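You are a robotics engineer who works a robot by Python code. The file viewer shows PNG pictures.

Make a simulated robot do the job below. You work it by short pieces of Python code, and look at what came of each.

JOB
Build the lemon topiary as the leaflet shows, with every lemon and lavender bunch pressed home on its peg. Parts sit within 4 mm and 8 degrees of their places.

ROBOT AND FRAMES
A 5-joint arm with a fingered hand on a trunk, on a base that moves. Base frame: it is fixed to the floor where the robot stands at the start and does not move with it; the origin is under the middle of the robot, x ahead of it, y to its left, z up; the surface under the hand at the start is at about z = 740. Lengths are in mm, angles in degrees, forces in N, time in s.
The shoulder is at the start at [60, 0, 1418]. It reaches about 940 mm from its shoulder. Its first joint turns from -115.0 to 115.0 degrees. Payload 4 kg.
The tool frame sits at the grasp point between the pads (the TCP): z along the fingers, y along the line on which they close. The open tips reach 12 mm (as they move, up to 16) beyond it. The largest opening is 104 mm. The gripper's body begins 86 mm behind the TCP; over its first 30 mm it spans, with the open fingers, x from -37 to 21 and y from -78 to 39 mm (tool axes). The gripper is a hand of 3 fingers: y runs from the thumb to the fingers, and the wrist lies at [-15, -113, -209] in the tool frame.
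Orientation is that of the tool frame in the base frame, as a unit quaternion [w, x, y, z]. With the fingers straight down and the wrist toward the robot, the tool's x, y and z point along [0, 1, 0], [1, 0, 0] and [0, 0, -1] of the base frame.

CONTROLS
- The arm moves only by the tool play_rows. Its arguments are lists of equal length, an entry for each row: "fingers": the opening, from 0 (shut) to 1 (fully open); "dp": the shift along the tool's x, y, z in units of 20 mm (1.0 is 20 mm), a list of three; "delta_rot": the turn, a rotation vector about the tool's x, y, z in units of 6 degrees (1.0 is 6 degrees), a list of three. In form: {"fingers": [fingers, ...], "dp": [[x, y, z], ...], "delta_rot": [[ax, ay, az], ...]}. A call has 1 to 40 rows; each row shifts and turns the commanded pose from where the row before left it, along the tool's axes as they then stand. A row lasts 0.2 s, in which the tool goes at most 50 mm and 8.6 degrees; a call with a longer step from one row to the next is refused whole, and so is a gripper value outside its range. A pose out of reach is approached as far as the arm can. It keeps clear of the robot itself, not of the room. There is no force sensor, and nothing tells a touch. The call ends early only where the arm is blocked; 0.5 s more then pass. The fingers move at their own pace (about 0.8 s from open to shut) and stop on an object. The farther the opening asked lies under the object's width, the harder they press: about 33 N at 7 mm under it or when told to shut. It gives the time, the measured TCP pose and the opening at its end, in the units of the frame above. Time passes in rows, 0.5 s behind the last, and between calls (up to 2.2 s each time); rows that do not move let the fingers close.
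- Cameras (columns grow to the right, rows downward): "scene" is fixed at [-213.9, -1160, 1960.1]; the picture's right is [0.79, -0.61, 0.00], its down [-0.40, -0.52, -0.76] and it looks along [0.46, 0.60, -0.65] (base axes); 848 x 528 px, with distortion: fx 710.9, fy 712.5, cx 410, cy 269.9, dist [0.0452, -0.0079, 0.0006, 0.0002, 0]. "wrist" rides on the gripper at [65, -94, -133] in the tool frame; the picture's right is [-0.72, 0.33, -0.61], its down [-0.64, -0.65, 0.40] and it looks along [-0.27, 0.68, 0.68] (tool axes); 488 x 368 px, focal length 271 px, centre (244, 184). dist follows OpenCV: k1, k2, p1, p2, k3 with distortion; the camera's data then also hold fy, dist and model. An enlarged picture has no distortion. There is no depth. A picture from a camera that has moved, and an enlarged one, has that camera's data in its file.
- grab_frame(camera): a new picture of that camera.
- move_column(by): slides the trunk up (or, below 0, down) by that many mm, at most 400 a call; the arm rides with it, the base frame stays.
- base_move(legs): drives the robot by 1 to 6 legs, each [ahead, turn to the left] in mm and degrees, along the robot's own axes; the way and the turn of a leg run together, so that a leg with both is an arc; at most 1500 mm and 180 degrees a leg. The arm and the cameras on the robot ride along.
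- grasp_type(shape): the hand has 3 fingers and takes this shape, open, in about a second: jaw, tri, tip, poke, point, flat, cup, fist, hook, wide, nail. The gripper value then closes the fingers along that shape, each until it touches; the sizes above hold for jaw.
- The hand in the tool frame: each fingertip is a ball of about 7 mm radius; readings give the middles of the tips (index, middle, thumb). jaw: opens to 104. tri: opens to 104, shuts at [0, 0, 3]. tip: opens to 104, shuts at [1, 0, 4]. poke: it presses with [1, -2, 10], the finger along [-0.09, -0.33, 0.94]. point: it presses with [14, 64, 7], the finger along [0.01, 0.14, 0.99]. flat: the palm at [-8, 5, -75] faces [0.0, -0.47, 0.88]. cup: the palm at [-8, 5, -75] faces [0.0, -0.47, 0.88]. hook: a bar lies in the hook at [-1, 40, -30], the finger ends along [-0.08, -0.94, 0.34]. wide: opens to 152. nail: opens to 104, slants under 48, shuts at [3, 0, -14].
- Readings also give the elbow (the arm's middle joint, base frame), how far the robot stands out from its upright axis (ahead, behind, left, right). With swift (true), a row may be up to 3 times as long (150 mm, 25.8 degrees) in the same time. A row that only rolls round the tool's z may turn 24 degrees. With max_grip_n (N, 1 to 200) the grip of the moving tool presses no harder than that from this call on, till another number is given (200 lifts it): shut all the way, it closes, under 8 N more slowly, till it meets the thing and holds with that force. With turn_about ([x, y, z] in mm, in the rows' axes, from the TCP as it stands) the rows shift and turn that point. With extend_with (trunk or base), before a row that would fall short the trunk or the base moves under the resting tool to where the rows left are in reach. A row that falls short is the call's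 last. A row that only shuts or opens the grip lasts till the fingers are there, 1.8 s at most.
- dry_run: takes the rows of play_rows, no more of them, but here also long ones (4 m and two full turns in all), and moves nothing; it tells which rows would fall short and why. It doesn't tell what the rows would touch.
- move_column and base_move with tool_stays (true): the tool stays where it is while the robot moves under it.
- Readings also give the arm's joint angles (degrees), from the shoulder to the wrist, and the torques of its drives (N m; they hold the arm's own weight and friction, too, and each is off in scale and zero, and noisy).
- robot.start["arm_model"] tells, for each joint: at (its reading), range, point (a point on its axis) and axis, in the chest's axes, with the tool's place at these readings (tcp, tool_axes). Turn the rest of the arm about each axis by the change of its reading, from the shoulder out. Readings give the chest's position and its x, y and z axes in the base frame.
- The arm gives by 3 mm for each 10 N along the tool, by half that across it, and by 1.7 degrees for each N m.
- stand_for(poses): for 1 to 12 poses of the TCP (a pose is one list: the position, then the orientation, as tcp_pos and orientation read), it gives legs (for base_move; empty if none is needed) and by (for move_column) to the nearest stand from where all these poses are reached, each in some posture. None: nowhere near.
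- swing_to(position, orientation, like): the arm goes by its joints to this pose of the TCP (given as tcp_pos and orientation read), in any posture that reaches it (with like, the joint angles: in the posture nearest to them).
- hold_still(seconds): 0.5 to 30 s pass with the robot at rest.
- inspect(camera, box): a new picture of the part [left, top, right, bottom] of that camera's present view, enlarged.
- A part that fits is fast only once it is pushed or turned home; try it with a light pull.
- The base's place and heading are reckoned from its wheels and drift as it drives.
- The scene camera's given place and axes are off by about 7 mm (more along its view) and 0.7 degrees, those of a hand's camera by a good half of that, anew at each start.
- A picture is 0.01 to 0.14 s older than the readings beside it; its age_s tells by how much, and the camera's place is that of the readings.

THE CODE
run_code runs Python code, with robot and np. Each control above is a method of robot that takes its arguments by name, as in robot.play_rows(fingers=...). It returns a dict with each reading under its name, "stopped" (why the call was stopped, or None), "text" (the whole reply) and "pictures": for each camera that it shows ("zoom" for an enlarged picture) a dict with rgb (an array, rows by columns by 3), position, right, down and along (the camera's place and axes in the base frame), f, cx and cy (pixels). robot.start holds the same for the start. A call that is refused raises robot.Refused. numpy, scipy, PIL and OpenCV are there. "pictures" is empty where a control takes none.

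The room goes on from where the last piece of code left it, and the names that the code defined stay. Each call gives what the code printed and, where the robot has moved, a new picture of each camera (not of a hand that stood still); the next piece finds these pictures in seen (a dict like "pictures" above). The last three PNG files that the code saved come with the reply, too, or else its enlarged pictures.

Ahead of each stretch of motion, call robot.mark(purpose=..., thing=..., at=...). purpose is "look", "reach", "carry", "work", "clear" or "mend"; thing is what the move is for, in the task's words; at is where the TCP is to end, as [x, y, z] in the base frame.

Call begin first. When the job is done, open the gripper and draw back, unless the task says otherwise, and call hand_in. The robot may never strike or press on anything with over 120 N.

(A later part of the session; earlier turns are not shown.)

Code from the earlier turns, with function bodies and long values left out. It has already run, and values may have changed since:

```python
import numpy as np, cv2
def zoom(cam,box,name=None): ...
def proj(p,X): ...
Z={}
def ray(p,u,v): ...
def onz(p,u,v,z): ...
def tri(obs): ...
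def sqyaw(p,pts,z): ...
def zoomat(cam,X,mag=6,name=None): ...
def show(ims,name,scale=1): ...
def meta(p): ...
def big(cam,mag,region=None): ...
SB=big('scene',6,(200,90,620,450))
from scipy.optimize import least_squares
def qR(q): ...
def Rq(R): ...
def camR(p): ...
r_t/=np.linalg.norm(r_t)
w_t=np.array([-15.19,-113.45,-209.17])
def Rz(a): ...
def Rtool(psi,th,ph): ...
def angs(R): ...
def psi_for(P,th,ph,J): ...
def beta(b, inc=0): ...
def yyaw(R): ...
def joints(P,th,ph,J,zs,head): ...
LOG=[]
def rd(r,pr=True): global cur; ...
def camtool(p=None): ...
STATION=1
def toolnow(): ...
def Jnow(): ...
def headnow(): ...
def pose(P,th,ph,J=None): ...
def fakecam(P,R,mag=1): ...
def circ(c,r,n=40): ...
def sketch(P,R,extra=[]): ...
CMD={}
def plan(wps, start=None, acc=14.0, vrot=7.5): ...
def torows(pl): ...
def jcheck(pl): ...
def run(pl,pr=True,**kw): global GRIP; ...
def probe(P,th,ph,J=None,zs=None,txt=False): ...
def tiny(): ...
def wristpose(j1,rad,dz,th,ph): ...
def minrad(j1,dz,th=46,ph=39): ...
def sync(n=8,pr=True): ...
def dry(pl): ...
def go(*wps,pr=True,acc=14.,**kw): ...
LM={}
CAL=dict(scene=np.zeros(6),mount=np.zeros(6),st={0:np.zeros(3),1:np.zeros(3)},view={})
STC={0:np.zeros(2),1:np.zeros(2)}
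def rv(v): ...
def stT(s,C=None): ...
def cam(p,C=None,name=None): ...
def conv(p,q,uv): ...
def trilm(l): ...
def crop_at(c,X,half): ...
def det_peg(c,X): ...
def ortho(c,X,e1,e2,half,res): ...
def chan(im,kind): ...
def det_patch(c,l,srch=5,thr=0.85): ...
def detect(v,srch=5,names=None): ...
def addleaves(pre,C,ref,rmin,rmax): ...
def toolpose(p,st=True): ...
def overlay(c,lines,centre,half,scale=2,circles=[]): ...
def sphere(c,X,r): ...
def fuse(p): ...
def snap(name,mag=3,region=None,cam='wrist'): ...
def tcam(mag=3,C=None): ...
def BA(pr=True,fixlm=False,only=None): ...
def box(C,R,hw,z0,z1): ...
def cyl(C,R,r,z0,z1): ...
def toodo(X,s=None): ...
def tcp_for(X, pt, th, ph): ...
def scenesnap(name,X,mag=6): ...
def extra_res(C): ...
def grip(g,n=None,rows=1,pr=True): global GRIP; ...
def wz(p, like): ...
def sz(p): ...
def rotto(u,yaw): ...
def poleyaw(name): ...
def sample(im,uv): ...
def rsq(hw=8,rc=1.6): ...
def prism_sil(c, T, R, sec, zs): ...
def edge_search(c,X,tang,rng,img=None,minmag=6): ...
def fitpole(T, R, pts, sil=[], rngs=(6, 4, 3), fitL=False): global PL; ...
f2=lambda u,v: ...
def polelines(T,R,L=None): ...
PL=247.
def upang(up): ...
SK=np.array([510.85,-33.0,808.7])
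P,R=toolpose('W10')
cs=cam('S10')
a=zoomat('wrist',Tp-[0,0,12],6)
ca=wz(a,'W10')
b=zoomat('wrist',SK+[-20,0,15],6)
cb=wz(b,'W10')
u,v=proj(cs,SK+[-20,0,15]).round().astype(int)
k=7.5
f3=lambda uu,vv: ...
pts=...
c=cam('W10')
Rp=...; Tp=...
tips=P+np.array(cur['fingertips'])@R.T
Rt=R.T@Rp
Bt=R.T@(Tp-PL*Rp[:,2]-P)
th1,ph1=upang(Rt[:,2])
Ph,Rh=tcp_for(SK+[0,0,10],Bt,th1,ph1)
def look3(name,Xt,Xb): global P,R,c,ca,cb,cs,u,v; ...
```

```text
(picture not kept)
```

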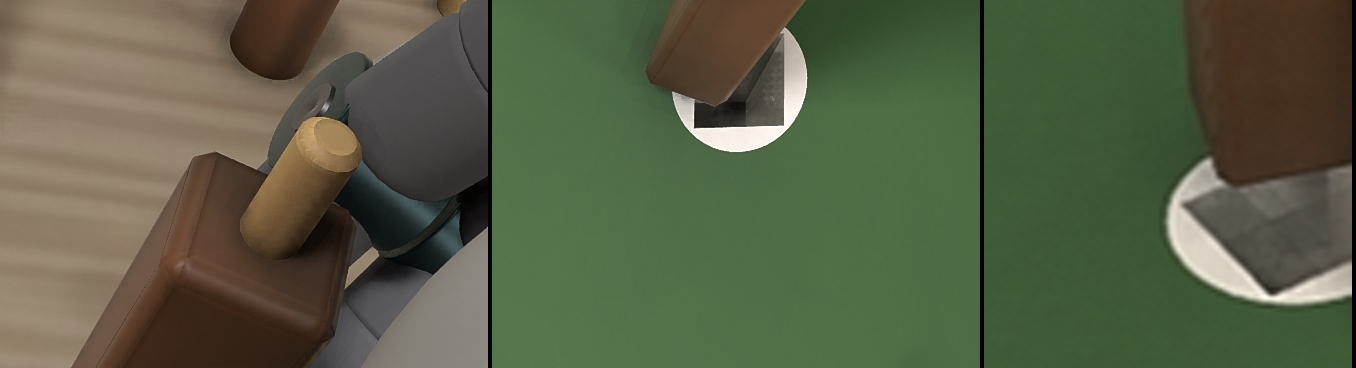

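```python
pts=[(ca,(0,0,0),np.array([334,138]),1.5),(ca,(-6.6,6.6,-14),np.array([186,257]),3),(ca,(-6.6,-6.6,-14),np.array([326,322]),3),(ca,(6.6,6.6,-14),np.array([212,156]),3),
(cb,(-k,k,None),np.array([649-492,79]),2),(cb,(-k,-k,None),np.array([720-492,105]),2),
(cs,(-k,-k,None),f3(1230,184),1.)]
Tp,Rp=fitpole(Tp,Rz(-21),pts,[(cs,np.arange(-150,-240,-5.),(0,1)),(c,np.arange(-25,-50,-8.),(0,)),(c,np.arange(-130,-235,-8.),(0,1))])
tips=P+np.array(cur['fingertips'])@R.T;print('tips in pole frame',(tips-Tp)@Rp)
Rt=R.T@Rp;Bt=R.T@(Tp-PL*Rp[:,2]-P);th1,ph1=upang(Rt[:,2]);print(th1,ph1,Bt)
e=np.array([np.cos(np.radians(headnow())),np.sin(np.radians(headnow()))])
for d in [0,50,100,130,160,200]:
    J=Jnow()+d*e;Pq=SK.copy()
    for i in range(5): Pq,Rq_=pose(Pq,th1,ph1,J);Pq=SK+[0,0,10]-Rq_@Bt
    print(d,angs(Rq_)[0].round(1),'pole yaw',np.degrees(np.arctan2(*(Rq_@Rt)[1::-1,0])).round(1))
show([overlay(c,polelines(Tp,Rp),Tp-[0,0,100],230,1.2),overlay(cs,polelines(Tp,Rp),SK+[0,0,45],138,2)],'z1.png')
```

```text
tip [ 506.07  -34.63 1063.59] axis [-2.09 -2.42] yaw -16.2 L 247.0 bottom [515.09 -24.19 816.97] res [-0.1  0.1  2.1  2.7  1.1 -2.9 -0.3  0.4  0.9 -0.3  2.8 -3.8  0.1 -5.6] 0.34
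tips in pole frame [[ 10.55  -1.59 -60.95]
 [ -2.76 -15.36 -64.08]
 [-15.63  -1.82 -62.03]]
49.939195650036034 29.688162747155367 [-54.33   5.98 180.04]
0 -2.0 pole yaw -12.9
50 3.2 pole yaw -7.7
100 8.9 pole yaw -2.0
130 12.6 pole yaw 1.7
160 16.5 pole yaw 5.6
200 21.9 pole yaw 11.0
at 28 s; pictures: z1.png
```

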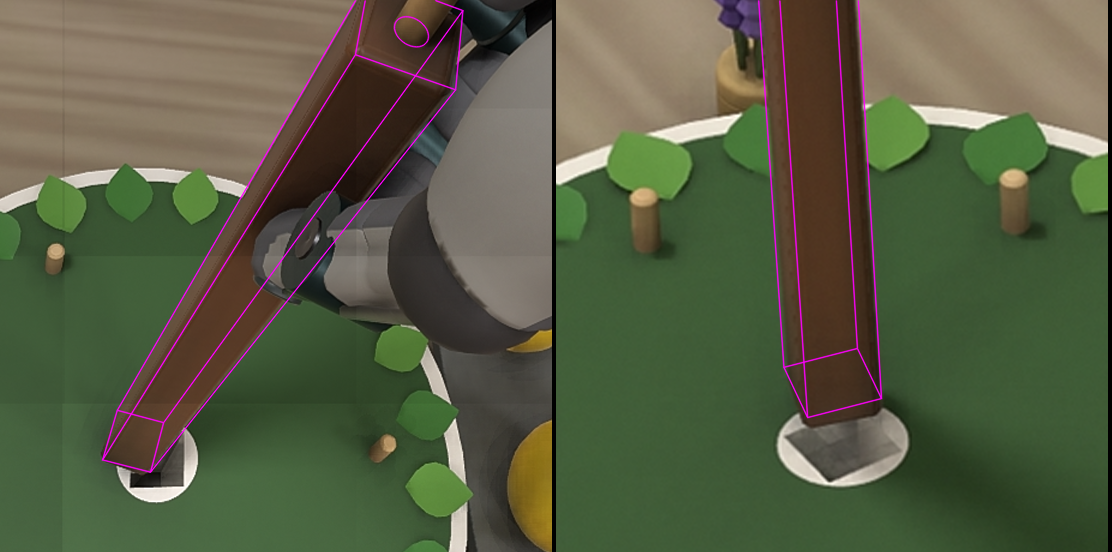

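```python
PL=249.5;Bt=R.T@(Tp-PL*Rp[:,2]-P)
def drive(legs):
    global STATION
    a=np.array(cur['chest position'],float);h0=headnow();s0=STATION
    r=rd(robot.base_move(legs=legs),False)
    STATION=max(STC)+1;STC[STATION]=np.array(cur['chest position'][:2],float)
    Rs,ts=stT(s0);c3=np.r_[STC[STATION],0];CAL['st'][STATION]=np.r_[(Rs@c3+ts-c3)[:2],CAL['st'][s0][2]]
    print('t',cur['t'],'base',cur['robot x, y, heading'],cur['chest position'],round(headnow(),2),r['stopped'],[l for l in r['text'].split('\n') if l.split(':')[0] not in cur and not l.startswith('at ')],cur['fingertips'])
    sync(4,False);print('cmd',CMD['P'],angs(CMD['R']),'tool',toolnow()[0])
    return r
robot.mark(purpose='carry',thing='pole',at=(CMD['P']+[0,0,30]).tolist())
r=go(dict(d=(0,0,30),th=th1,ph=ph1,v=14),acc=8)
robot.mark(purpose='carry',thing='pole',at=(CMD['P']+np.r_[100*e,0]).tolist())
r=drive([[100,0]])
Ph,Rh=tcp_for(SK+[0,0,10],Bt,th1,ph1)
robot.mark(purpose='carry',thing='pole',at=Ph.tolist())
r=go(dict(P=Ph+[0,0,24],b=18,v=24),dict(P=Ph,v=12),acc=8);print(cur['fingertips'])
snap('W12',3,(0,0,326,368));print(detect('W12',8));scenesnap('S12',SK+[0,0,60]);BA(pr=1,fixlm=True,only=['W12']);print(detect('W12'));BA(pr=1,fixlm=True,only=['W12'])
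P,R=toolpose('W12');Rp=R@Rt;Tp=P+R@Bt+PL*Rp[:,2];print(P,Tp)
c=cam('W12');cs=cam('S12');b=zoomat('wrist',toodo(SK),6);cb=wz(b,'W12')
show([overlay(c,polelines(Tp,Rp),Tp-[0,0,14],90,2.8),overlay(cb,polelines(Tp,Rp),SK,90,2.8),overlay(cs,polelines(Tp,Rp),SK+[0,0,15],63,4)],'z1.png')
```

```text
t 29.0 rows 4 P [ 502.05  -36.54 1031.79] err [-0.66  0.14 -1.52] ang [-2.37 49.93 29.24] aerr [-0.37 -0.   -0.45] grip 7.4 tq [-1.37, -16.98, -3.43, -0.89, 0.1] 
t 30.5 base [51.7, -85.7, -56.8] [57.3, -87.2, 1419.0] -56.66 None [] [[5.7, 14.0, 3.8], [-9.8, 3.6, 2.1], [0.1, -12.7, 3.1]]
cmd [ 558.17 -122.07 1032.5 ] [-2.14 49.93 29.4 ] tool [ 558.34 -123.46 1032.44]
t 32.5 rows 8 P [ 506.46  -37.11 1009.07] err [ 0.27  0.81 -0.16] ang [ 9.04 49.9  29.18] aerr [-0.31 -0.02 -0.23] grip 7.4 tq [-0.71, -17.2, -2.22, -0.72, 0.09] 
[[5.7, 14.0, 3.8], [-9.8, 3.6, 2.1], [0.1, -12.7, 3.1]]
38
st {2: array([ 0.06, -0.93, -0.06])}
W12 38 med 0.09 max 1.1 Bl19 [ 0.   -0.    0.84 -0.03 -0.    0.  ]
38
st {2: array([ 0.05, -0.87, -0.06])}
W12 38 med 0.08 max 0.9 Bl19 [ 0.   -0.    0.83 -0.03 -0.   -0.  ]
[ 507.05  -38.57 1010.04] [ 511.62  -33.25 1068.98]
at 33 s; pictures: scene, wrist, t.png, z1.png
```

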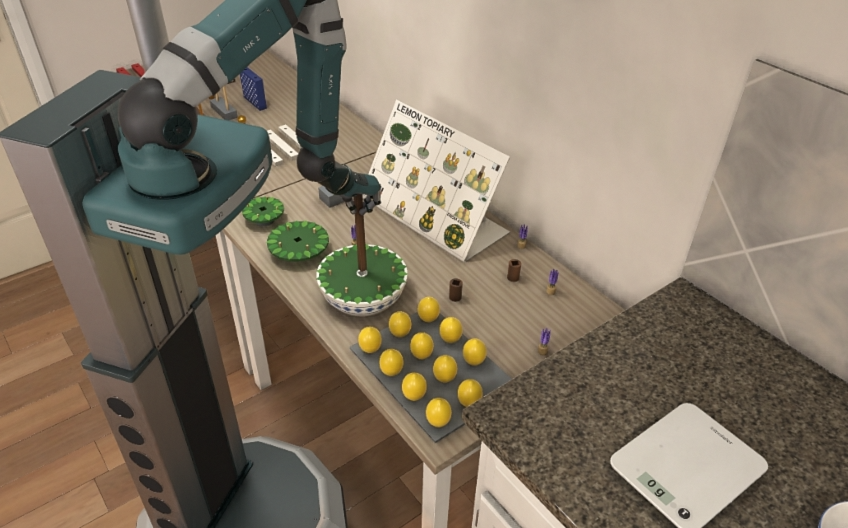

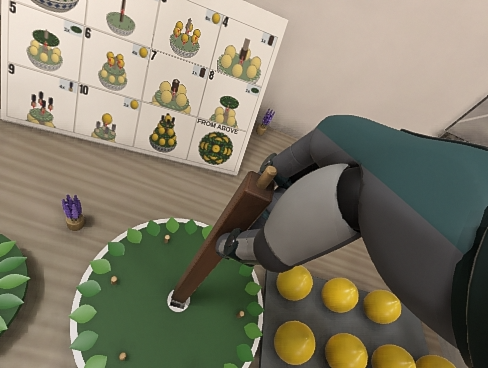

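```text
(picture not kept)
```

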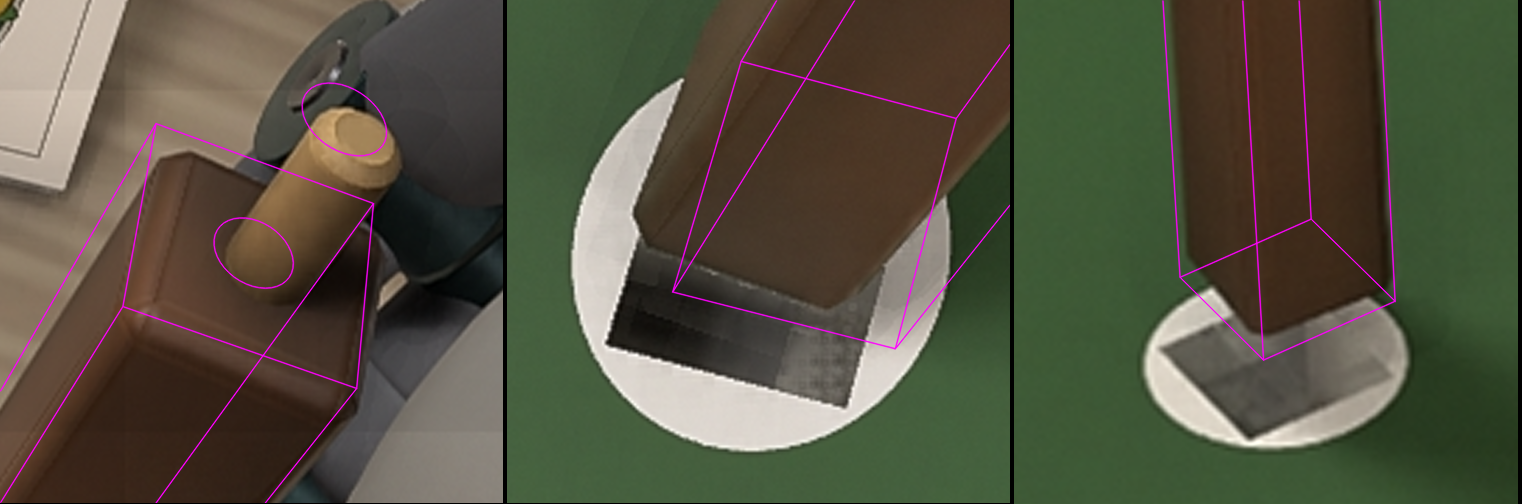

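```python
def unov(c,centre,half,scale,xoff=0):
    o=proj(c,centre)-half
    return lambda a,b:o+np.array([a-xoff,b])/scale
g1=unov(c,Tp-[0,0,14],90,2.8);g2=unov(cb,SK,90,2.8,508);g3=unov(cs,SK+[0,0,15],63,4,1016)
pts=[(c,(0,0,0),g1(360,130),1.),(c,(-6.6,6.6,-14),g1(152,302),2),(c,(-6.6,-6.6,-14),g1(338,384),2),
(cb,(-k,k,None),g2(640,236),1.5),(cb,(-k,-k,None),g2(834,310),1.5),
(cs,(-k,-k,None),g3(1259,337),.7),(cs,(-k,k,None),g3(1186,261),.7),(cs,(k,-k,None),g3(1392,289),.7)]
Tp,Rp=fitpole(Tp,Rp,pts,[(cs,np.arange(-150,-240,-8.),(0,1)),(c,np.arange(-25,-50,-8.),(0,)),(c,np.arange(-130,-235,-10.),(0,1))],fitL=True)
show([overlay(c,polelines(Tp,Rp),Tp-[0,0,14],90,2.8),overlay(cb,polelines(Tp,Rp)+[(box(SK,Rz(-2),9,0,-30)[0],(0,255,255))],SK,90,2.8),overlay(cs,polelines(Tp,Rp)+[(box(SK,Rz(-2),9,0,-30)[0],(0,255,255))],SK+[0,0,15],63,4)],'z1.png')
```

```text
tip [ 509.75  -33.85 1070.2 ] axis [-1.08 -0.54] yaw -3.04 L 252.44 bottom [514.49 -31.47 817.82] res [ 0.2  0.6  0.4  0.4  1.4 -1.  -2.   3.2  0.3 -0.3  3.1  9.2  2.5  7.5  0.2  6.8] 0.3
at 33 s; pictures: z1.png
```

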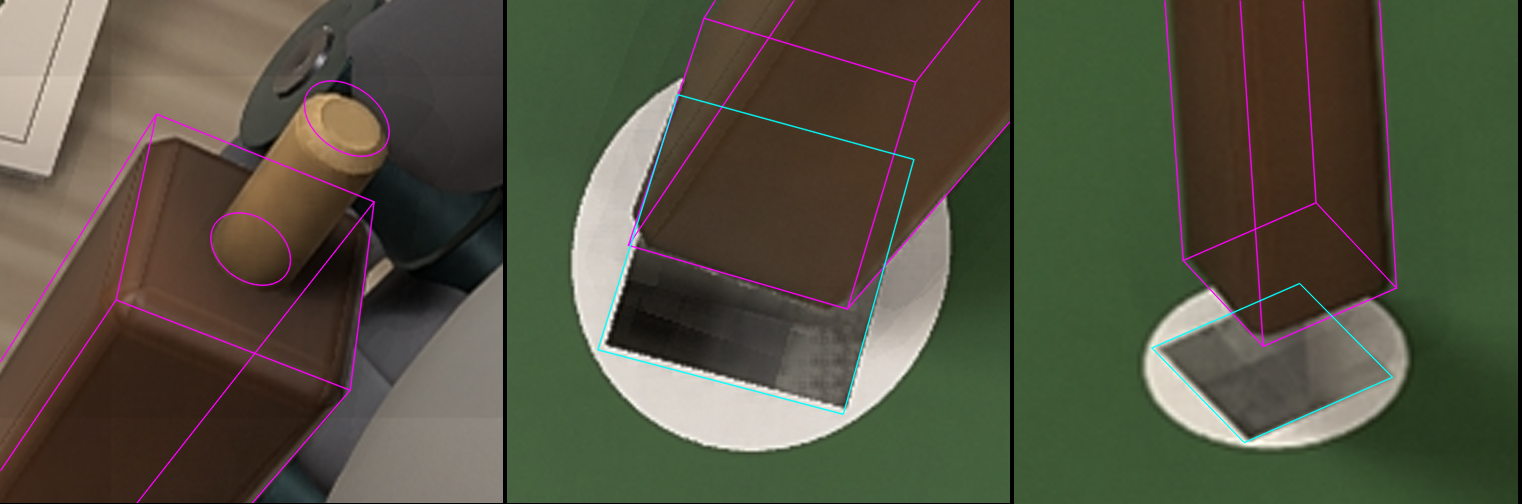

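```python
SK=np.array([511.1,-33.2,808.7])
def aim(P,R,pt,up,X):
    # waypoint that takes tool point pt (now measured with tool pose P,R in world) to world X, and tool vector up to the vertical; keeps present tracking offsets
    Rs,ts=stT(STATION);Po=Rs.T@(P-ts);Ro=Rs.T@R
    a=angs(Ro);ac=angs(CMD['R'])
    t,f=(a[1],a[2]) if up is None else upang(up)
    P2,R2=tcp_for(X,pt,t,f);P1,R1=pose(Po,a[1],a[2])
    dpsi=a[0]-angs(R1)[0]
    P2=toodo(X)-Rz(dpsi)@R2@np.asarray(pt)
    return dict(P=CMD['P']+P2-Po,th=ac[1]+t-a[1],ph=ac[2]+f-a[2])
Rt=R.T@Rp;Bt=R.T@(Tp-PL*Rp[:,2]-P)
w_=aim(P,R,Bt,Rt[:,2],SK+[0,0,3]);print(w_,CMD)
robot.mark(purpose='carry',thing='pole',at=w_['P'].tolist())
r=go(dict(w_,v=4),acc=8);print(cur['fingertips'])
def relook(n,Xs,region=(0,0,326,368),pr=1):
    global c,cs,P,R
    snap('W%s'%n,3,region);detect('W%s'%n);scenesnap('S%s'%n,Xs);BA(pr=pr,fixlm=True,only=['W%s'%n])
    P,R=toolpose('W%s'%n);c=cam('W%s'%n);cs=cam('S%s'%n)
relook(13,SK+[0,0,60]);Rp=R@Rt;Tp=P+R@Bt+PL*Rp[:,2];print(P+R@Bt)
cb=wz(zoomat('wrist',toodo(SK),6),'W13')
SKL=[(box(SK,Rz(-2),8.7,0,-30)[0],(0,255,255))]
show([overlay(c,polelines(Tp,Rp),Tp-[0,0,14],90,2.8),overlay(cb,polelines(Tp,Rp)+SKL,SK,90,2.8),overlay(cs,polelines(Tp,Rp)+SKL,SK+[0,0,10],50,5)],'z1.png')
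```

```text
{'P': array([ 506.46,  -37.87, 1003.27]), 'th': np.float64(51.072295719657795), 'ph': np.float64(28.819440029847147)} {'P': array([ 506.2 ,  -37.92, 1009.23]), 'th': np.float64(49.92573488228755), 'ph': np.float64(29.403882066174884), 'R': array([[ 0.23,  0.97,  0.06],
       [ 0.92, -0.24,  0.31],
       [ 0.32, -0.01, -0.95]])}
t 33.4 rows 2 P [ 505.36  -38.08 1003.89] err [-1.1  -0.21  0.61] ang [ 8.91 51.17 29.03] aerr [-0.06  0.09  0.21] grip 7.4 tq [-0.92, -16.72, -2.51, -0.81, 0.06] 
[[5.7, 14.0, 3.8], [-9.8, 3.6, 2.1], [0.1, -12.7, 3.1]]
st {2: array([ 0.2 , -0.87, -0.08])}
W13 38 med 0.10 max 2.3 Bl10 [ 0.   -0.    0.9  -0.03 -0.07 -0.  ]
[509.78 -32.78 813.05]
at 33 s; pictures: scene, wrist, t.png, z1.png
```

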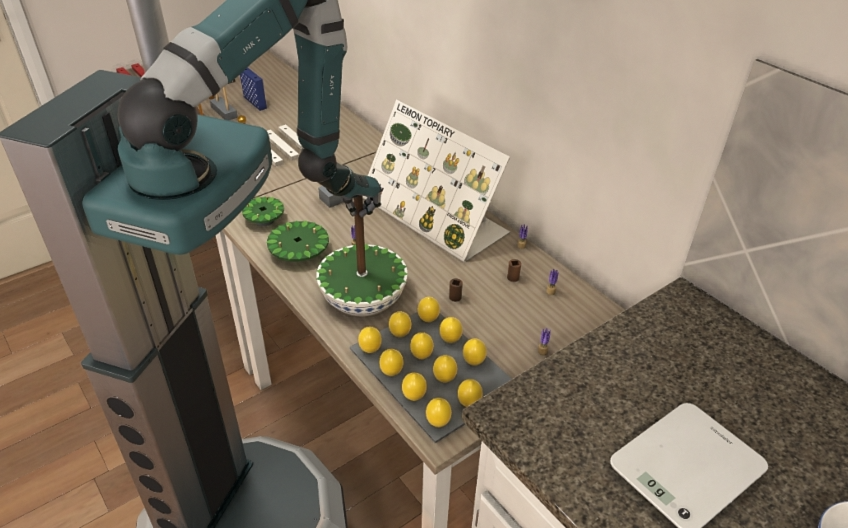

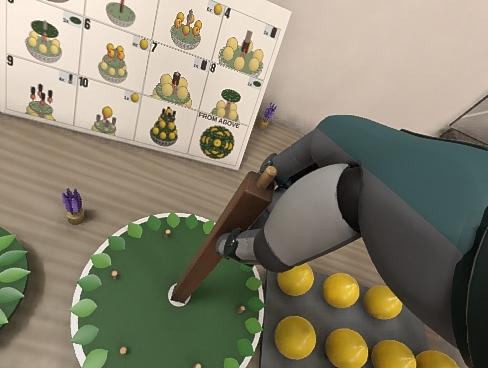

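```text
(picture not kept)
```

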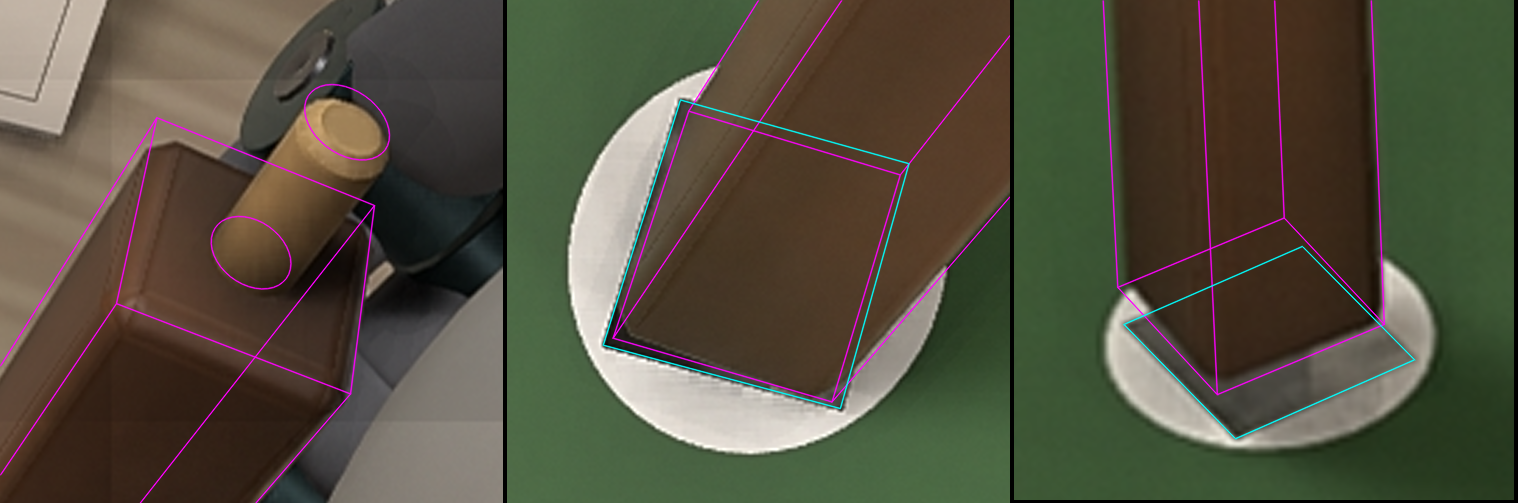

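```python
robot.mark(purpose='work',thing='pole',at=(CMD['P']+[1,-.4,-26]).tolist())
r=go(dict(d=(1.0,-.4,-2),b=1,v=3),dict(d=(0,0,-6),v=3.5,b=2),dict(d=(0,0,-18),v=7),acc=6);print(cur['fingertips'])
relook(14,SK+[0,0,60]);Rp=R@Rt;Tp=P+R@Bt+PL*Rp[:,2];print(P+R@Bt)
cb=wz(zoomat('wrist',toodo(SK),6),'W14')
show([overlay(c,polelines(Tp,Rp),Tp-[0,0,14],90,2.),overlay(cb,polelines(Tp,Rp)+SKL,SK,90,2.),overlay(cs,polelines(Tp,Rp)+SKL,SK+[0,0,10],50,3.6)],'z1.png')
```

```text
t 35.1 rows 6 P [509.18 -38.22 977.34] err [1.72 0.05 0.06] ang [ 8.83 51.15 28.98] aerr [-0.06  0.08  0.16] grip 5.8 tq [-0.91, -17.85, -1.7, -0.78, 0.05] 
[[5.7, 14.0, 3.8], [-10.2, 6.5, 3.5], [-1.0, -12.6, 4.2]]
st {2: array([-0.38,  0.09, -0.08])}
W14 34 med 0.11 max 1.5 Bl19 [-0.    0.    0.28 -0.05 -0.02 -0.  ]
[512.54 -33.01 785.8 ]
at 35 s; pictures: scene, wrist, t.png, z1.png
```

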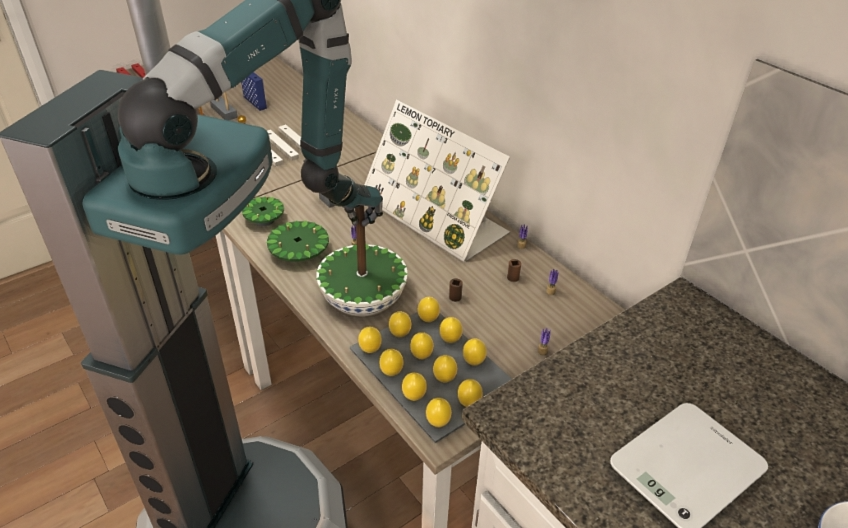

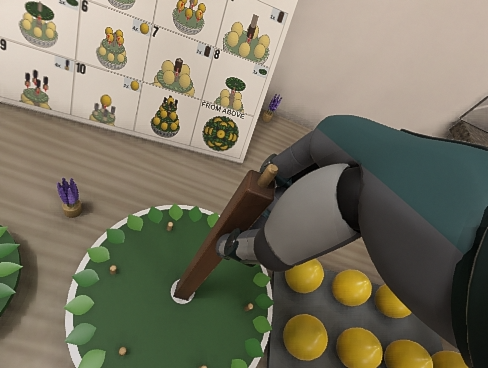

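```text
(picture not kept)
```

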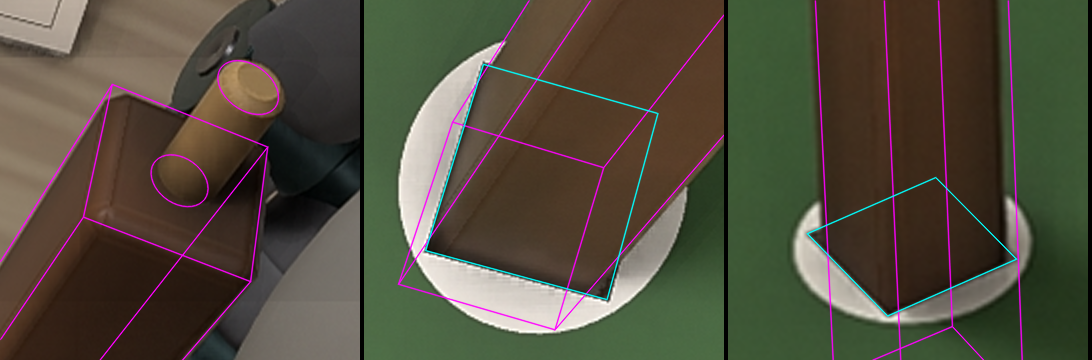

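```python
robot.mark(purpose='work',thing='pole',at=(CMD['P']+[-1,0,-24]).tolist())
r=go(dict(d=(-1,0,-24),v=7),acc=6);print(cur['fingertips'])
relook(15,SK+[0,0,110]);Rp=R@Rt;Tp=P+R@Bt+PL*Rp[:,2];print(P+R@Bt)
show([overlay(c,polelines(Tp,Rp),Tp-[0,0,14],90,2.),overlay(cs,polelines(Tp,Rp)+SKL,SK+[0,0,110],240,.75)],'z1.png')
```

```text
t 36.4 rows 4 P [505.4  -37.4  952.65] err [-1.06  0.86 -0.62] ang [ 8.93 51.04 29.02] aerr [ 0.02 -0.03  0.2 ] grip 7.4 tq [-1.34, -17.32, -1.79, -0.85, 0.1] 
[[5.7, 14.0, 3.8], [-10.5, 6.8, 3.2], [0.4, -12.7, 3.0]]
st {2: array([-0.22, -0.17, -0.08])}
W15 31 med 0.11 max 1.3 Bl19 [-0.   -0.    1.07 -0.01  0.   -0.  ]
[509.65 -32.57 761.36]
at 36 s; pictures: scene, wrist, t.png, z1.png
```

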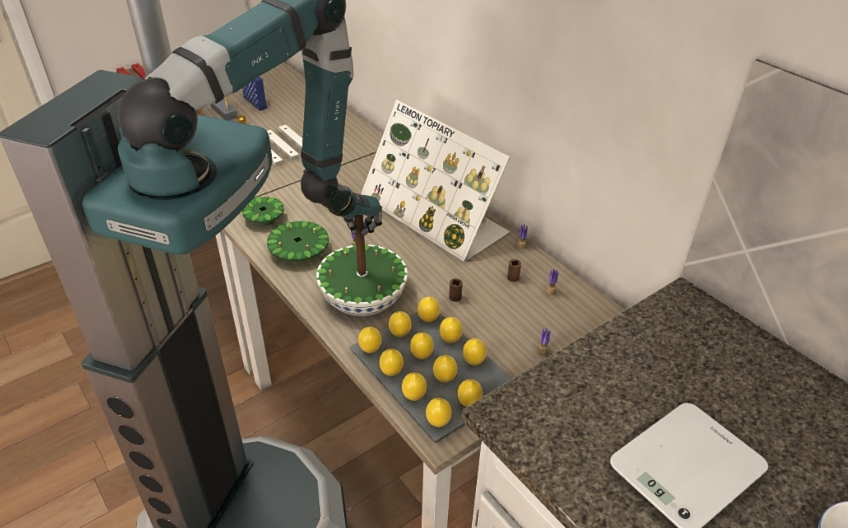

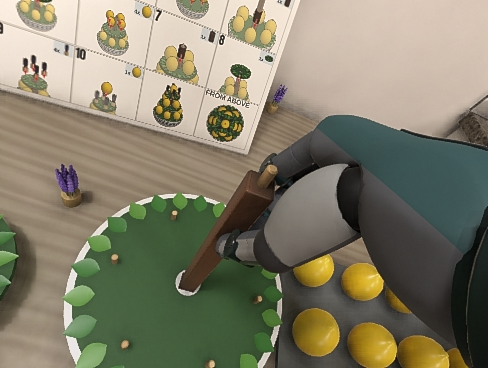

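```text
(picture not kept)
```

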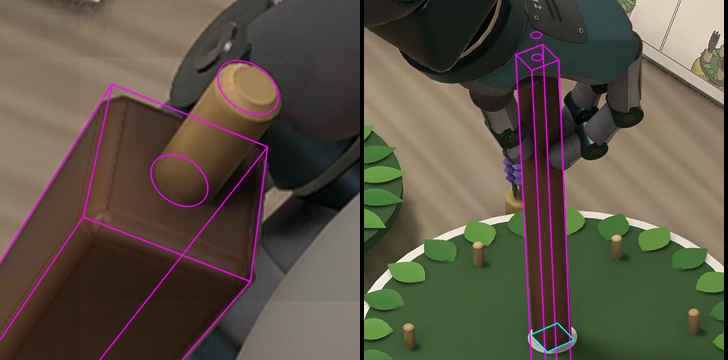

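```python
robot.mark(purpose='work',thing='pole',at=(CMD['P']+[0.3,0,-15]).tolist())
r=go(dict(d=(0.3,0,-15),v=6),acc=6);print(cur['fingertips'])
relook(16,SK+[0,0,110]);Rp=R@Rt;Tp=P+R@Bt+PL*Rp[:,2];print(P+R@Bt)
show([overlay(c,polelines(Tp,Rp),Tp-[0,0,14],90,2.),overlay(cs,polelines(Tp,Rp)+SKL,SK+[0,0,110],240,.75)],'z1.png')
```

```text
t 37.4 rows 3 P [505.94 -38.32 940.04] err [-0.83 -0.06  1.76] ang [ 8.98 51.09 29.1 ] aerr [0.06 0.02 0.28] grip 8.5 tq [-0.73, -15.96, -1.65, -0.43, -0.03] 
[[6.5, 13.1, 3.8], [-11.2, 5.9, 2.5], [-0.3, -12.4, 3.2]]
st {2: array([ 0.98,  0.14, -0.11])}
W16 30 med 0.13 max 1.0 Bl19 [ 0.    0.    0.79 -0.04 -0.   -0.  ]
[510.53 -32.55 747.94]
at 37 s; pictures: scene, wrist, t.png, z1.png
```

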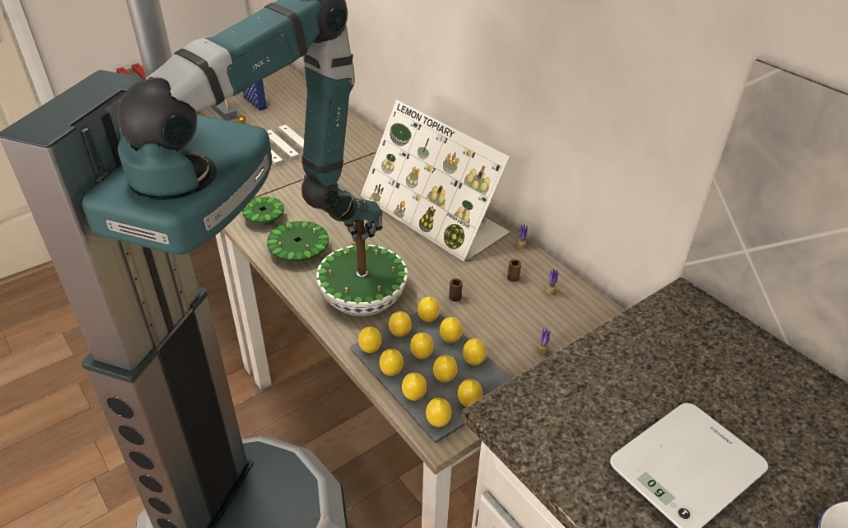

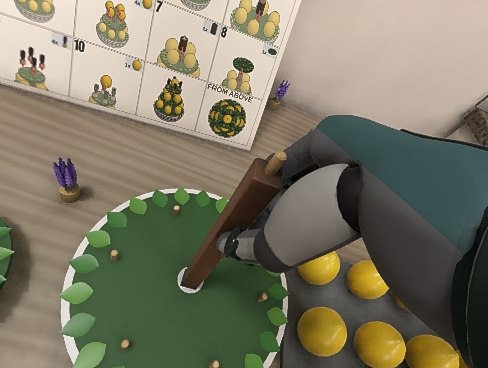

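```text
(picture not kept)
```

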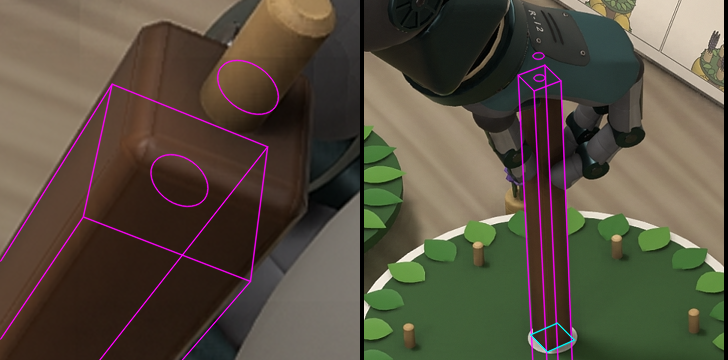

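```python
def intool(view,wv,uv,xp):
    c=cam(view);P,R=toolpose(wv);o=R.T@(c['position']-P);d=R.T@ray(c,*uv);return o+d*(xp-o[0])/d[0]
print('mid PIP',intool('S5','W5',(611,185),-21),'DIP',intool('S5','W5',(581,229),-19),'MCP',intool('S5','W5',(585,135),-22))
print('idx PIP',intool('W5','W5',(825,450),16),'DIP',intool('W5','W5',(755,512),15),'MCP',intool('W5','W5',(975,440),10))
print('thumb IP',intool('W5','W5',(657,815),10),intool('S5','W5',(400,255),-10),'MCP',intool('W5','W5',(825,615+200),0),intool('S5','W5',(400,195),0))
def yellow(im):
    im=im.astype(np.float32);return (im[...,1]-im[...,2])/(im[...,1]+im[...,2]+20)*((im[...,0]>im[...,1]))
def ell_sil(c,X,R,a,h,n=72):
    S=R@np.diag([a,a,h]);o=np.linalg.solve(S,c['position']-X);D=np.linalg.norm(o);d=o/D
    e1=np.cross(d,[0,0,1.]);e1/=np.linalg.norm(e1);e2=np.cross(e1,d);t=np.arange(n)*2*np.pi/n
    q=d/D+np.sqrt(1-1/D**2)*(np.cos(t)[:,None]*e1+np.sin(t)[:,None]*e2);tg=-np.sin(t)[:,None]*e1+np.cos(t)[:,None]*e2
    return X+q@S.T,tg@S.T,q
def lemon_edges(c,X,R,a,h,rng):
    if (X-c['position'])@c['along']<40: return None
    Xs,tg,q=ell_sil(c,X,R,a,h);uv=proj(c,Xs);t=proj(c,Xs+tg*.01)-uv;t/=np.linalg.norm(t,axis=1)[:,None];n=np.c_[-t[:,1],t[:,0]]
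    n*=np.sign(((uv-proj(c,X))*n).sum(1))[:,None]
    if '_y' not in c: c['_y']=cv2.GaussianBlur(yellow(c['rgb']),(0,0),.7)
    px=c['f']/((X-c['position'])@c['along']);s=np.arange(-rng*px-2,rng*px+2,.5);pr=sample(c['_y'],uv[:,None]+s[None,:,None]*n[:,None])
    ins=np.median(pr[:,:4],1);out=np.median(pr[:,-4:],1);mid=(ins+out)/2
    i=(pr>mid[:,None]).sum(1).clip(1,len(s)-1);kk=np.arange(len(i));d=s[i-1]+.5*np.clip((pr[kk,i-1]-mid)/(pr[kk,i-1]-pr[kk,i]+1e-6),0,1)
    H,W_=c['_y'].shape;m=rng*px+3
    ok=(ins>.38)&(out<.33)&(uv[:,0]>m)&(uv[:,0]<W_-m)&(uv[:,1]>m)&(uv[:,1]<H-m)&(q[:,2]<.93)&(q[:,2]>-.93)
    return uv+d[:,None]*n,n/px,ok
LA,LH=26.,32.
def fitlemon(cams,X,R=np.eye(3),free='xyz',rngs=(5,2.5,1.5),ah=False):
    X=np.array(X,float);a,h=LA,LH
    for rng in rngs:
        E=[(c,)+e for c in cams for e in [lemon_edges(c,X,R,a,h,rng)] if e is not None and e[2].sum()>=8]
        if not E: return X,0,9,a,h
        def res(x):
            return np.concatenate([((proj(c,ell_sil(c,X+x[:3],R,a+x[3],h+x[4])[0])-e)*n).sum(1)[ok]/.2 for c,e,n,ok in E]+[x[:2]/20,[x[2]/(20 if 'z' in free else .01)],x[3:]/(10 if ah else .001)])
        s=least_squares(res,np.zeros(5),loss='cauchy');X=X+s.x[:3];a+=s.x[3];h+=s.x[4]
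    return X,[int(e[3].sum()) for e in E],np.median(np.abs(s.fun))*.2,a,h
cams=[cam(v) for v in['SB','W0','W2','W3','W10','W12','W16']]
LEM={}
for i in range(3):
    for j in range(4):
        if (i,j)==(2,3): continue
        uv={(0,0):(241,181),(1,0):(341,129),(2,0):(436,80),(0,1):(312,255),(1,1):(413,200),(2,1):(510,148),(0,2):(388,335),(1,2):(490,276),(2,2):(588,220),(0,3):(469,420),(1,3):(573,356)}[i,j]
        X=onz(cams[0],*conv(Z['lemons'],SB,uv),779)
        o=fitlemon(cams,X,ah=True);LEM[i,j]=o[0];print((i,j),o[0],o[1],'res %.2f a %.2f h %.2f'%o[2:])
c=cams[2];c0=cams[0];X=LEM[0,0];X2=LEM[2,0]
show([overlay(c,[ell_sil(c,X,np.eye(3),LA,LH)[0]],X,100,2),overlay(c,[ell_sil(c,X2,np.eye(3),LA,LH)[0]],X2,66,3),overlay(c0,[ell_sil(c0,X,np.eye(3),LA,LH)[0]],X,100,2)],'z1.png')
```

```text
mid PIP [-21.    54.92 -39.64] DIP [-19.    47.48  -7.38] MCP [-22.    30.17 -87.93]
idx PIP [ 16.    44.89 -33.84] DIP [ 15.    39.88 -10.37] MCP [ 10.    20.76 -74.05]
thumb IP [ 10.   -42.05 -19.06] [-10.   -43.17 -17.89] MCP [  0.   -41.93 -49.41] [  0.   -43.4  -49.31]
(0, 0) [ 414.08 -207.55  777.66] [67, 65, 45, 23] res 0.10 a 26.27 h 33.36
(0, 1) [ 413.12 -292.62  777.97] [72, 72, 39, 31] res 0.12 a 26.36 h 33.35
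(0, 2) [ 412.38 -377.6   777.85] [72, 57, 29, 27] res 0.11 a 26.29 h 33.32
(0, 3) [ 411.71 -462.58  777.31] [72, 61, 31, 8] res 0.12 a 26.23 h 32.97
(1, 0) [ 499.3  -208.28  777.71] [71, 45, 19, 44, 72, 67, 38] res 0.13 a 26.25 h 32.98
(1, 1) [ 498.48 -293.41  778.11] [72, 26, 29, 72, 72] res 0.12 a 26.14 h 32.80
(1, 2) [ 497.66 -378.43  777.93] [72, 68, 64, 40] res 0.11 a 26.12 h 32.99
(1, 3) [ 496.9  -463.16  777.77] [57, 67, 47] res 0.09 a 26.00 h 32.68
(2, 0) [ 584.51 -209.03  777.53] [72, 27, 64, 18, 61, 21] res 0.13 a 26.15 h 32.69
(2, 1) [ 583.49 -294.31  777.79] [72, 50, 16, 45, 10] res 0.14 a 26.06 h 32.86
(2, 2) [ 582.72 -379.3   777.83] [71, 51, 50, 30] res 0.16 a 26.02 h 32.44
at 37 s; pictures: z1.png
```

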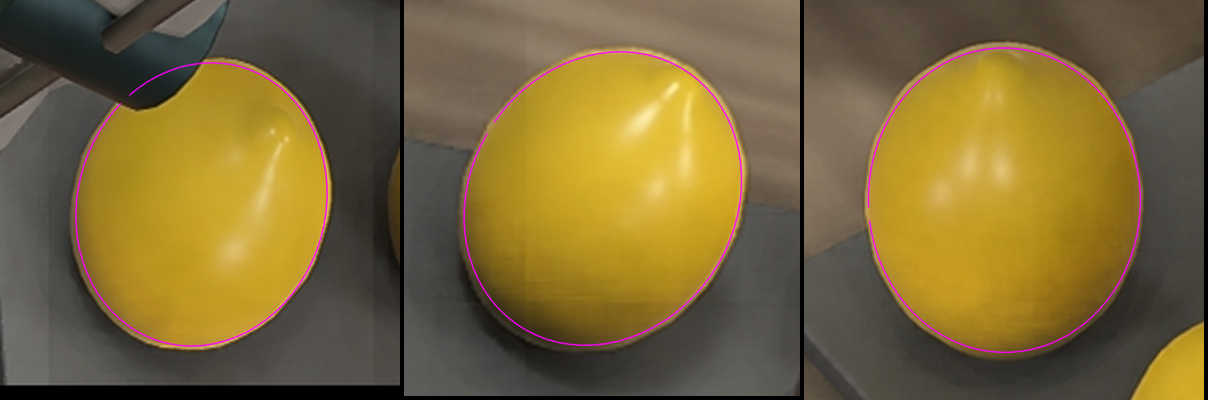

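```python
def hand(w):
    ws=[12,51,104,152]
    I=lambda tab:np.array([np.interp(w,ws,[t[k] for t in tab]) for k in range(2)])
    tip=I([(13.5,4),(33,4),(59,3.5),(83,-12)]);dip=I([(26,-7),(44,-9),(63,-14),(80,-30)]);pip=I([(43,-32),(51,-37),(59,-42),(62,-55)]);mcp=np.array([25,-80.])
    tt=I([(-12.5,3),(-33.5,2.5),(-59,2),(-83,-12)]);ip=I([(-25,-15),(-42.5,-18.5),(-60,-20),(-75,-35)]);tm=I([(-34,-45),(-42.5,-49),(-52,-52),(-58,-60)])
    S=[];N=[]
    def cap(a,b,r1,r2,n,name):
        for t in np.linspace(0,1,n): S.append(np.r_[np.array(a)*(1-t)+np.array(b)*t,r1*(1-t)+r2*t]);N.append(name)
    for x,x2,nm in[(6,9,'i'),(-11,-13,'m')]:
        cap(np.r_[x,tip],np.r_[x,tip],7,7,1,nm+'tip');cap(np.r_[x,(tip+dip)/2],np.r_[x,dip],7.5,9,2,nm+'dist');cap(np.r_[x,dip],np.r_[(x+x2)/2,pip],9,11,4,nm+'mid');cap(np.r_[(x+x2)/2,pip],np.r_[x2,mcp],11,13,5,nm+'prox')
    cap(np.r_[0,tt],np.r_[0,tt],8,8,1,'ttip');cap(np.r_[0,(tt+ip)/2],np.r_[0,ip],9,11,2,'tdist');cap(np.r_[0,ip],np.r_[0,tm],11,13,4,'tmid');cap(np.r_[0,tm],(0,-50,-95),13,23,5,'thenar')
    for x in(4,-20): cap((x,18,-88),(x,-45,-125),18,22,5,'palm')
    cap(w_t+r_t*95,w_t,42,50,6,'wrist');cap((65,-94,-133),(20,-95,-150),20,15,3,'cam')
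    return np.array(S),np.array(N)
def sd_lemon(X): return lambda p:(np.linalg.norm((p-X)/[26.6,26.6,34],axis=1)-1)*np.linalg.norm(p-X,axis=1)/np.maximum(1e-6,np.linalg.norm((p-X)/[26.6,26.6,34],axis=1))
def sd_cyl(c,r,z0,z1):
    def f(p):
        a=np.hypot(p[:,0]-c[0],p[:,1]-c[1])-r;b=np.maximum(z0-p[:,2],p[:,2]-z1)
        return np.where((a<0)&(b<0),np.maximum(a,b),np.hypot(np.maximum(a,0),np.maximum(b,0)))
    return f
OB={'table':lambda p:np.where(p[:,0]>325,p[:,2]-741,np.hypot(p[:,0]-325,np.maximum(p[:,2]-741,0))),'bowl':sd_cyl(SK,112,741,812),'pole':sd_cyl(SK,10.5,800,997),'polepeg':sd_cyl(SK,4,990,1012),
'tray':lambda p:np.where((p[:,1]<-165)&(p[:,0]<630)&(p[:,0]>365),p[:,2]-747,99),
'counter':lambda p:np.linalg.norm(np.maximum(np.c_[370-p[:,0],p[:,1]+548,p[:,2]-905],0),axis=1),
'leaflet':lambda p:np.linalg.norm(np.maximum(np.c_[-(p-LM['lBL']['X'])@np.array([.86,.104,-.5]),-100-p[:,1],p[:,1]-342,p[:,2]-1008],0),axis=1),
'wall':lambda p:1005-p[:,0]}
for k_,X in LEM.items(): OB['lem%d%d'%k_]=sd_lemon(X)
def clear(P,R,w,skip=(),obs=None,extra=None,world=False):
    S,N=hand(w)
    if extra is not None: S=np.vstack([S,extra]);N=np.r_[N,['held']*len(extra)]
    p=P+S[:,:3]@R.T
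    if not world: Rs,ts=stT(STATION);p=p@Rs.T+ts
    out=[]
    for n,f in (obs or OB).items():
        if n in skip: continue
        d=f(p)-S[:,3];out.append((round(float(d.min()),1),n,str(N[d.argmin()])))
    return sorted(out)
PEG={a:np.r_[LM[l]['X'][:2],808.7] for a,l in[(28,'b27'),(88,'b88'),(148,'b147'),(208,'b207'),(268,'b267'),(328,'b326')]}
LPT=np.array([-1.5,0,3.])
obs=dict(OB);obs.update({'on%d'%a:sd_lemon(X+[0,0,32]) for a,X in PEG.items()})
for a,X in PEG.items():
    for th,ph in[(53,0),(62,0),(70,0),(78,0),(48.6,31.2),(48.6,-31.2),(70,-30),(70,30)]:
        Pq,Rq_=tcp_for(X+[0,0,32],LPT,th,ph)
        cl=clear(Pq,Rq_,64,skip=['on%d'%a],obs=obs)
        print(a,th,ph,[x for x in cl if x[0]<12])
```

```text
28 53 0 [(-44.4, 'pole', 'wrist'), (-43.3, 'polepeg', 'wrist')]
28 62 0 [(-24.0, 'polepeg', 'wrist'), (-20.6, 'pole', 'wrist')]
28 70 0 [(1.4, 'polepeg', 'wrist'), (1.6, 'pole', 'wrist'), (9.4, 'bowl', 'mtip')]
28 78 0 [(4.3, 'bowl', 'mtip')]
28 48.6 31.2 [(-42.8, 'pole', 'wrist'), (-26.6, 'polepeg', 'wrist'), (7.3, 'on88', 'tdist')]
28 48.6 -31.2 [(-31.0, 'pole', 'wrist'), (-24.4, 'polepeg', 'wrist')]
28 70 -30 [(6.7, 'bowl', 'itip'), (7.7, 'pole', 'wrist'), (8.1, 'polepeg', 'wrist')]
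28 70 30 [(-10.1, 'polepeg', 'wrist'), (-9.6, 'pole', 'wrist'), (6.3, 'bowl', 'mtip'), (11.0, 'on88', 'ttip')]
88 53 0 [(0.0, 'on148', 'tdist'), (11.0, 'pole', 'wrist')]
88 62 0 [(5.5, 'pole', 'wrist'), (5.6, 'on148', 'tdist'), (11.8, 'polepeg', 'wrist')]
88 70 0 [(5.6, 'pole', 'wrist'), (8.0, 'on148', 'ttip'), (9.3, 'bowl', 'itip'), (10.2, 'polepeg', 'wrist')]
88 78 0 [(4.3, 'bowl', 'itip'), (11.3, 'on148', 'ttip')]
88 48.6 31.2 [(-5.9, 'on28', 'mmid'), (-3.1, 'pole', 'palm'), (7.7, 'on148', 'tdist')]
88 48.6 -31.2 [(-1.3, 'on148', 'tdist')]
88 70 -30 [(6.7, 'bowl', 'itip'), (11.2, 'on148', 'ttip')]
88 70 30 [(-14.5, 'on28', 'mmid'), (-11.2, 'pole', 'wrist'), (-5.0, 'polepeg', 'wrist'), (6.3, 'bowl', 'mtip')]
148 53 0 [(-4.7, 'on88', 'idist')]
148 62 0 [(-9.2, 'on88', 'imid')]
148 70 0 [(-14.8, 'on88', 'imid'), (9.3, 'bowl', 'itip')]
148 78 0 [(-22.1, 'on88', 'imid'), (4.3, 'bowl', 'itip'), (10.8, 'pole', 'wrist')]
148 48.6 31.2 [(-1.6, 'pole', 'mmid'), (11.4, 'on88', 'idist')]
148 48.6 -31.2 [(0.0, 'on88', 'mdist')]
148 70 -30 [(-8.2, 'on88', 'mmid'), (6.6, 'bowl', 'itip')]
148 70 30 [(-5.2, 'pole', 'mprox'), (6.3, 'bowl', 'mtip'), (6.8, 'on88', 'imid')]
208 53 0 [(5.6, 'pole', 'imid'), (8.3, 'on268', 'mdist')]
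208 62 0 [(1.5, 'pole', 'imid'), (6.7, 'on268', 'mdist')]
208 70 0 [(-0.8, 'pole', 'imid'), (5.0, 'on268', 'mmid'), (9.3, 'bowl', 'itip')]
208 78 0 [(-2.1, 'pole', 'imid'), (3.7, 'on268', 'mmid'), (4.3, 'bowl', 'itip')]
208 48.6 31.2 [(-6.8, 'on268', 'mdist')]
208 48.6 -31.2 [(7.3, 'pole', 'mmid')]
208 70 -30 [(-5.6, 'pole', 'mmid'), (6.6, 'bowl', 'itip')]
208 70 30 [(-18.4, 'on268', 'mmid'), (6.3, 'bowl', 'mtip')]
268 53 0 [(1.0, 'on328', 'idist'), (11.7, 'on208', 'tdist')]
268 62 0 [(-2.1, 'on328', 'imid')]
268 70 0 [(-5.4, 'on328', 'imid'), (9.3, 'bowl', 'itip')]
268 78 0 [(-8.5, 'on328', 'imid'), (4.3, 'bowl', 'itip'), (4.6, 'pole', 'cam'), (10.1, 'polepeg', 'cam')]
268 48.6 31.2 [(1.1, 'on208', 'tdist')]
268 48.6 -31.2 [(-3.2, 'on328', 'mdist'), (9.0, 'pole', 'iprox')]
268 70 -30 [(-15.5, 'on328', 'mmid'), (6.6, 'bowl', 'itip')]
268 70 30 [(4.7, 'pole', 'cam'), (6.3, 'bowl', 'mtip'), (7.9, 'polepeg', 'cam'), (8.2, 'on208', 'ttip')]
328 53 0 [(4.5, 'pole', 'cam'), (7.2, 'on268', 'tdist'), (11.4, 'polepeg', 'cam')]
328 62 0 [(-16.3, 'pole', 'cam'), (-12.3, 'polepeg', 'cam'), (11.5, 'on268', 'ttip')]
328 70 0 [(-7.9, 'pole', 'cam'), (-7.0, 'polepeg', 'cam'), (9.3, 'bowl', 'itip')]
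328 78 0 [(4.3, 'bowl', 'itip'), (9.7, 'pole', 'cam')]
328 48.6 31.2 [(-13.2, 'pole', 'cam'), (-6.7, 'polepeg', 'cam')]
328 48.6 -31.2 [(-9.6, 'pole', 'wrist'), (-2.1, 'on268', 'tdist'), (-1.4, 'polepeg', 'wrist')]
328 70 -30 [(-15.6, 'pole', 'cam'), (-9.7, 'polepeg', 'cam'), (6.6, 'bowl', 'itip'), (7.8, 'on268', 'ttip')]
328 70 30 [(6.8, 'bowl', 'mtip')]
at 37 s; pictures: none, as the robot has not moved
```

```python
def incl(th,ph): return np.degrees(np.arcsin(-Rtool(0,th,ph)[2,1]))
order=[208,148,88,268,328,28];obs=dict(OB);ORI={}
for a in order:
    best=[]
    for th in range(40,84,3):
        for ph in range(-48,49,6):
            Pq,Rq_=tcp_for(PEG[a]+[0,0,32],LPT,th,ph)
            m=min(clear(Pq+[0,0,dz],Rq_,62,obs=obs,skip=['bowl'])[0] for dz in(0,25))
            best.append((min(m[0],14)-0.35*abs(incl(th,ph))-0.03*abs(ph),th,ph,round(incl(th,ph),1),m))
    best.sort(reverse=True);print(a,[b[1:] for b in best[:3]]);ORI[a]=best[0][1:3]
    obs['on%d'%a]=sd_lemon(PEG[a]+[0,0,32])
for k_,X in LEM.items():
    print(k_,[(t,f,clear(*tcp_for(X,LPT,t,f),64,skip=['lem%d%d'%k_])[0]) for t,f in[(53,0),(76,0)]])
```

```text
208 [(52, 12, np.float64(-0.4), (17.6, 'pole', 'imid')), (52, 18, np.float64(0.4), (24.2, 'pole', 'idist')), (49, 30, np.float64(0.0), (33.9, 'pole', 'itip'))]
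148 [(52, 0, np.float64(-1.0), (24.9, 'pole', 'palm')), (52, 6, np.float64(-0.8), (20.7, 'pole', 'palm')), (52, -6, np.float64(-0.8), (30.4, 'pole', 'palm'))]
88 [(61, -48, np.float64(15.5), (13.8, 'on148', 'tdist')), (64, -42, np.float64(16.3), (13.9, 'on148', 'tdist')), (64, -48, np.float64(17.9), (16.2, 'on148', 'tdist'))]
268 [(52, -6, np.float64(-0.8), (14.0, 'on208', 'tdist')), (52, -12, np.float64(-0.4), (16.7, 'on208', 'tdist')), (52, -18, np.float64(0.4), (19.6, 'on208', 'tdist'))]
328 [(43, 18, np.float64(-8.3), (10.9, 'on268', 'tdist')), (40, 24, np.float64(-9.9), (11.5, 'on268', 'tmid')), (52, 0, np.float64(-1.0), (7.0, 'on268', 'tdist'))]
28 [(73, -18, np.float64(20.7), (14.5, 'pole', 'wrist')), (76, 0, np.float64(23.0), (19.1, 'pole', 'wrist')), (73, -12, np.float64(20.3), (13.4, 'pole', 'wrist'))]
(0, 0) [(53, 0, (2.7, 'lem10', 'idist')), (76, 0, (-12.3, 'lem10', 'imid'))]
(0, 1) [(53, 0, (7.8, 'lem11', 'idist')), (76, 0, (-2.2, 'lem11', 'imid'))]
(0, 2) [(53, 0, (14.6, 'lem12', 'idist')), (76, 0, (7.7, 'tray', 'itip'))]
(0, 3) [(53, 0, (21.0, 'lem13', 'idist')), (76, 0, (7.1, 'tray', 'itip'))]
(1, 0) [(53, 0, (2.3, 'lem20', 'idist')), (76, 0, (-13.3, 'lem20', 'imid'))]
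(1, 1) [(53, 0, (5.0, 'lem21', 'idist')), (76, 0, (-7.0, 'lem21', 'imid'))]
(1, 2) [(53, 0, (10.1, 'lem22', 'idist')), (76, 0, (2.0, 'lem22', 'imid'))]
(1, 3) [(53, 0, (22.9, 'tray', 'itip')), (76, 0, (7.6, 'tray', 'itip'))]
(2, 0) [(53, 0, (7.0, 'lem10', 'tdist')), (76, 0, (7.3, 'tray', 'itip'))]
(2, 1) [(53, 0, (10.7, 'lem11', 'tdist')), (76, 0, (7.6, 'tray', 'itip'))]
(2, 2) [(53, 0, (15.7, 'lem12', 'tdist')), (76, 0, (7.6, 'tray', 'itip'))]
at 37 s; pictures: none, as the robot has not moved
```

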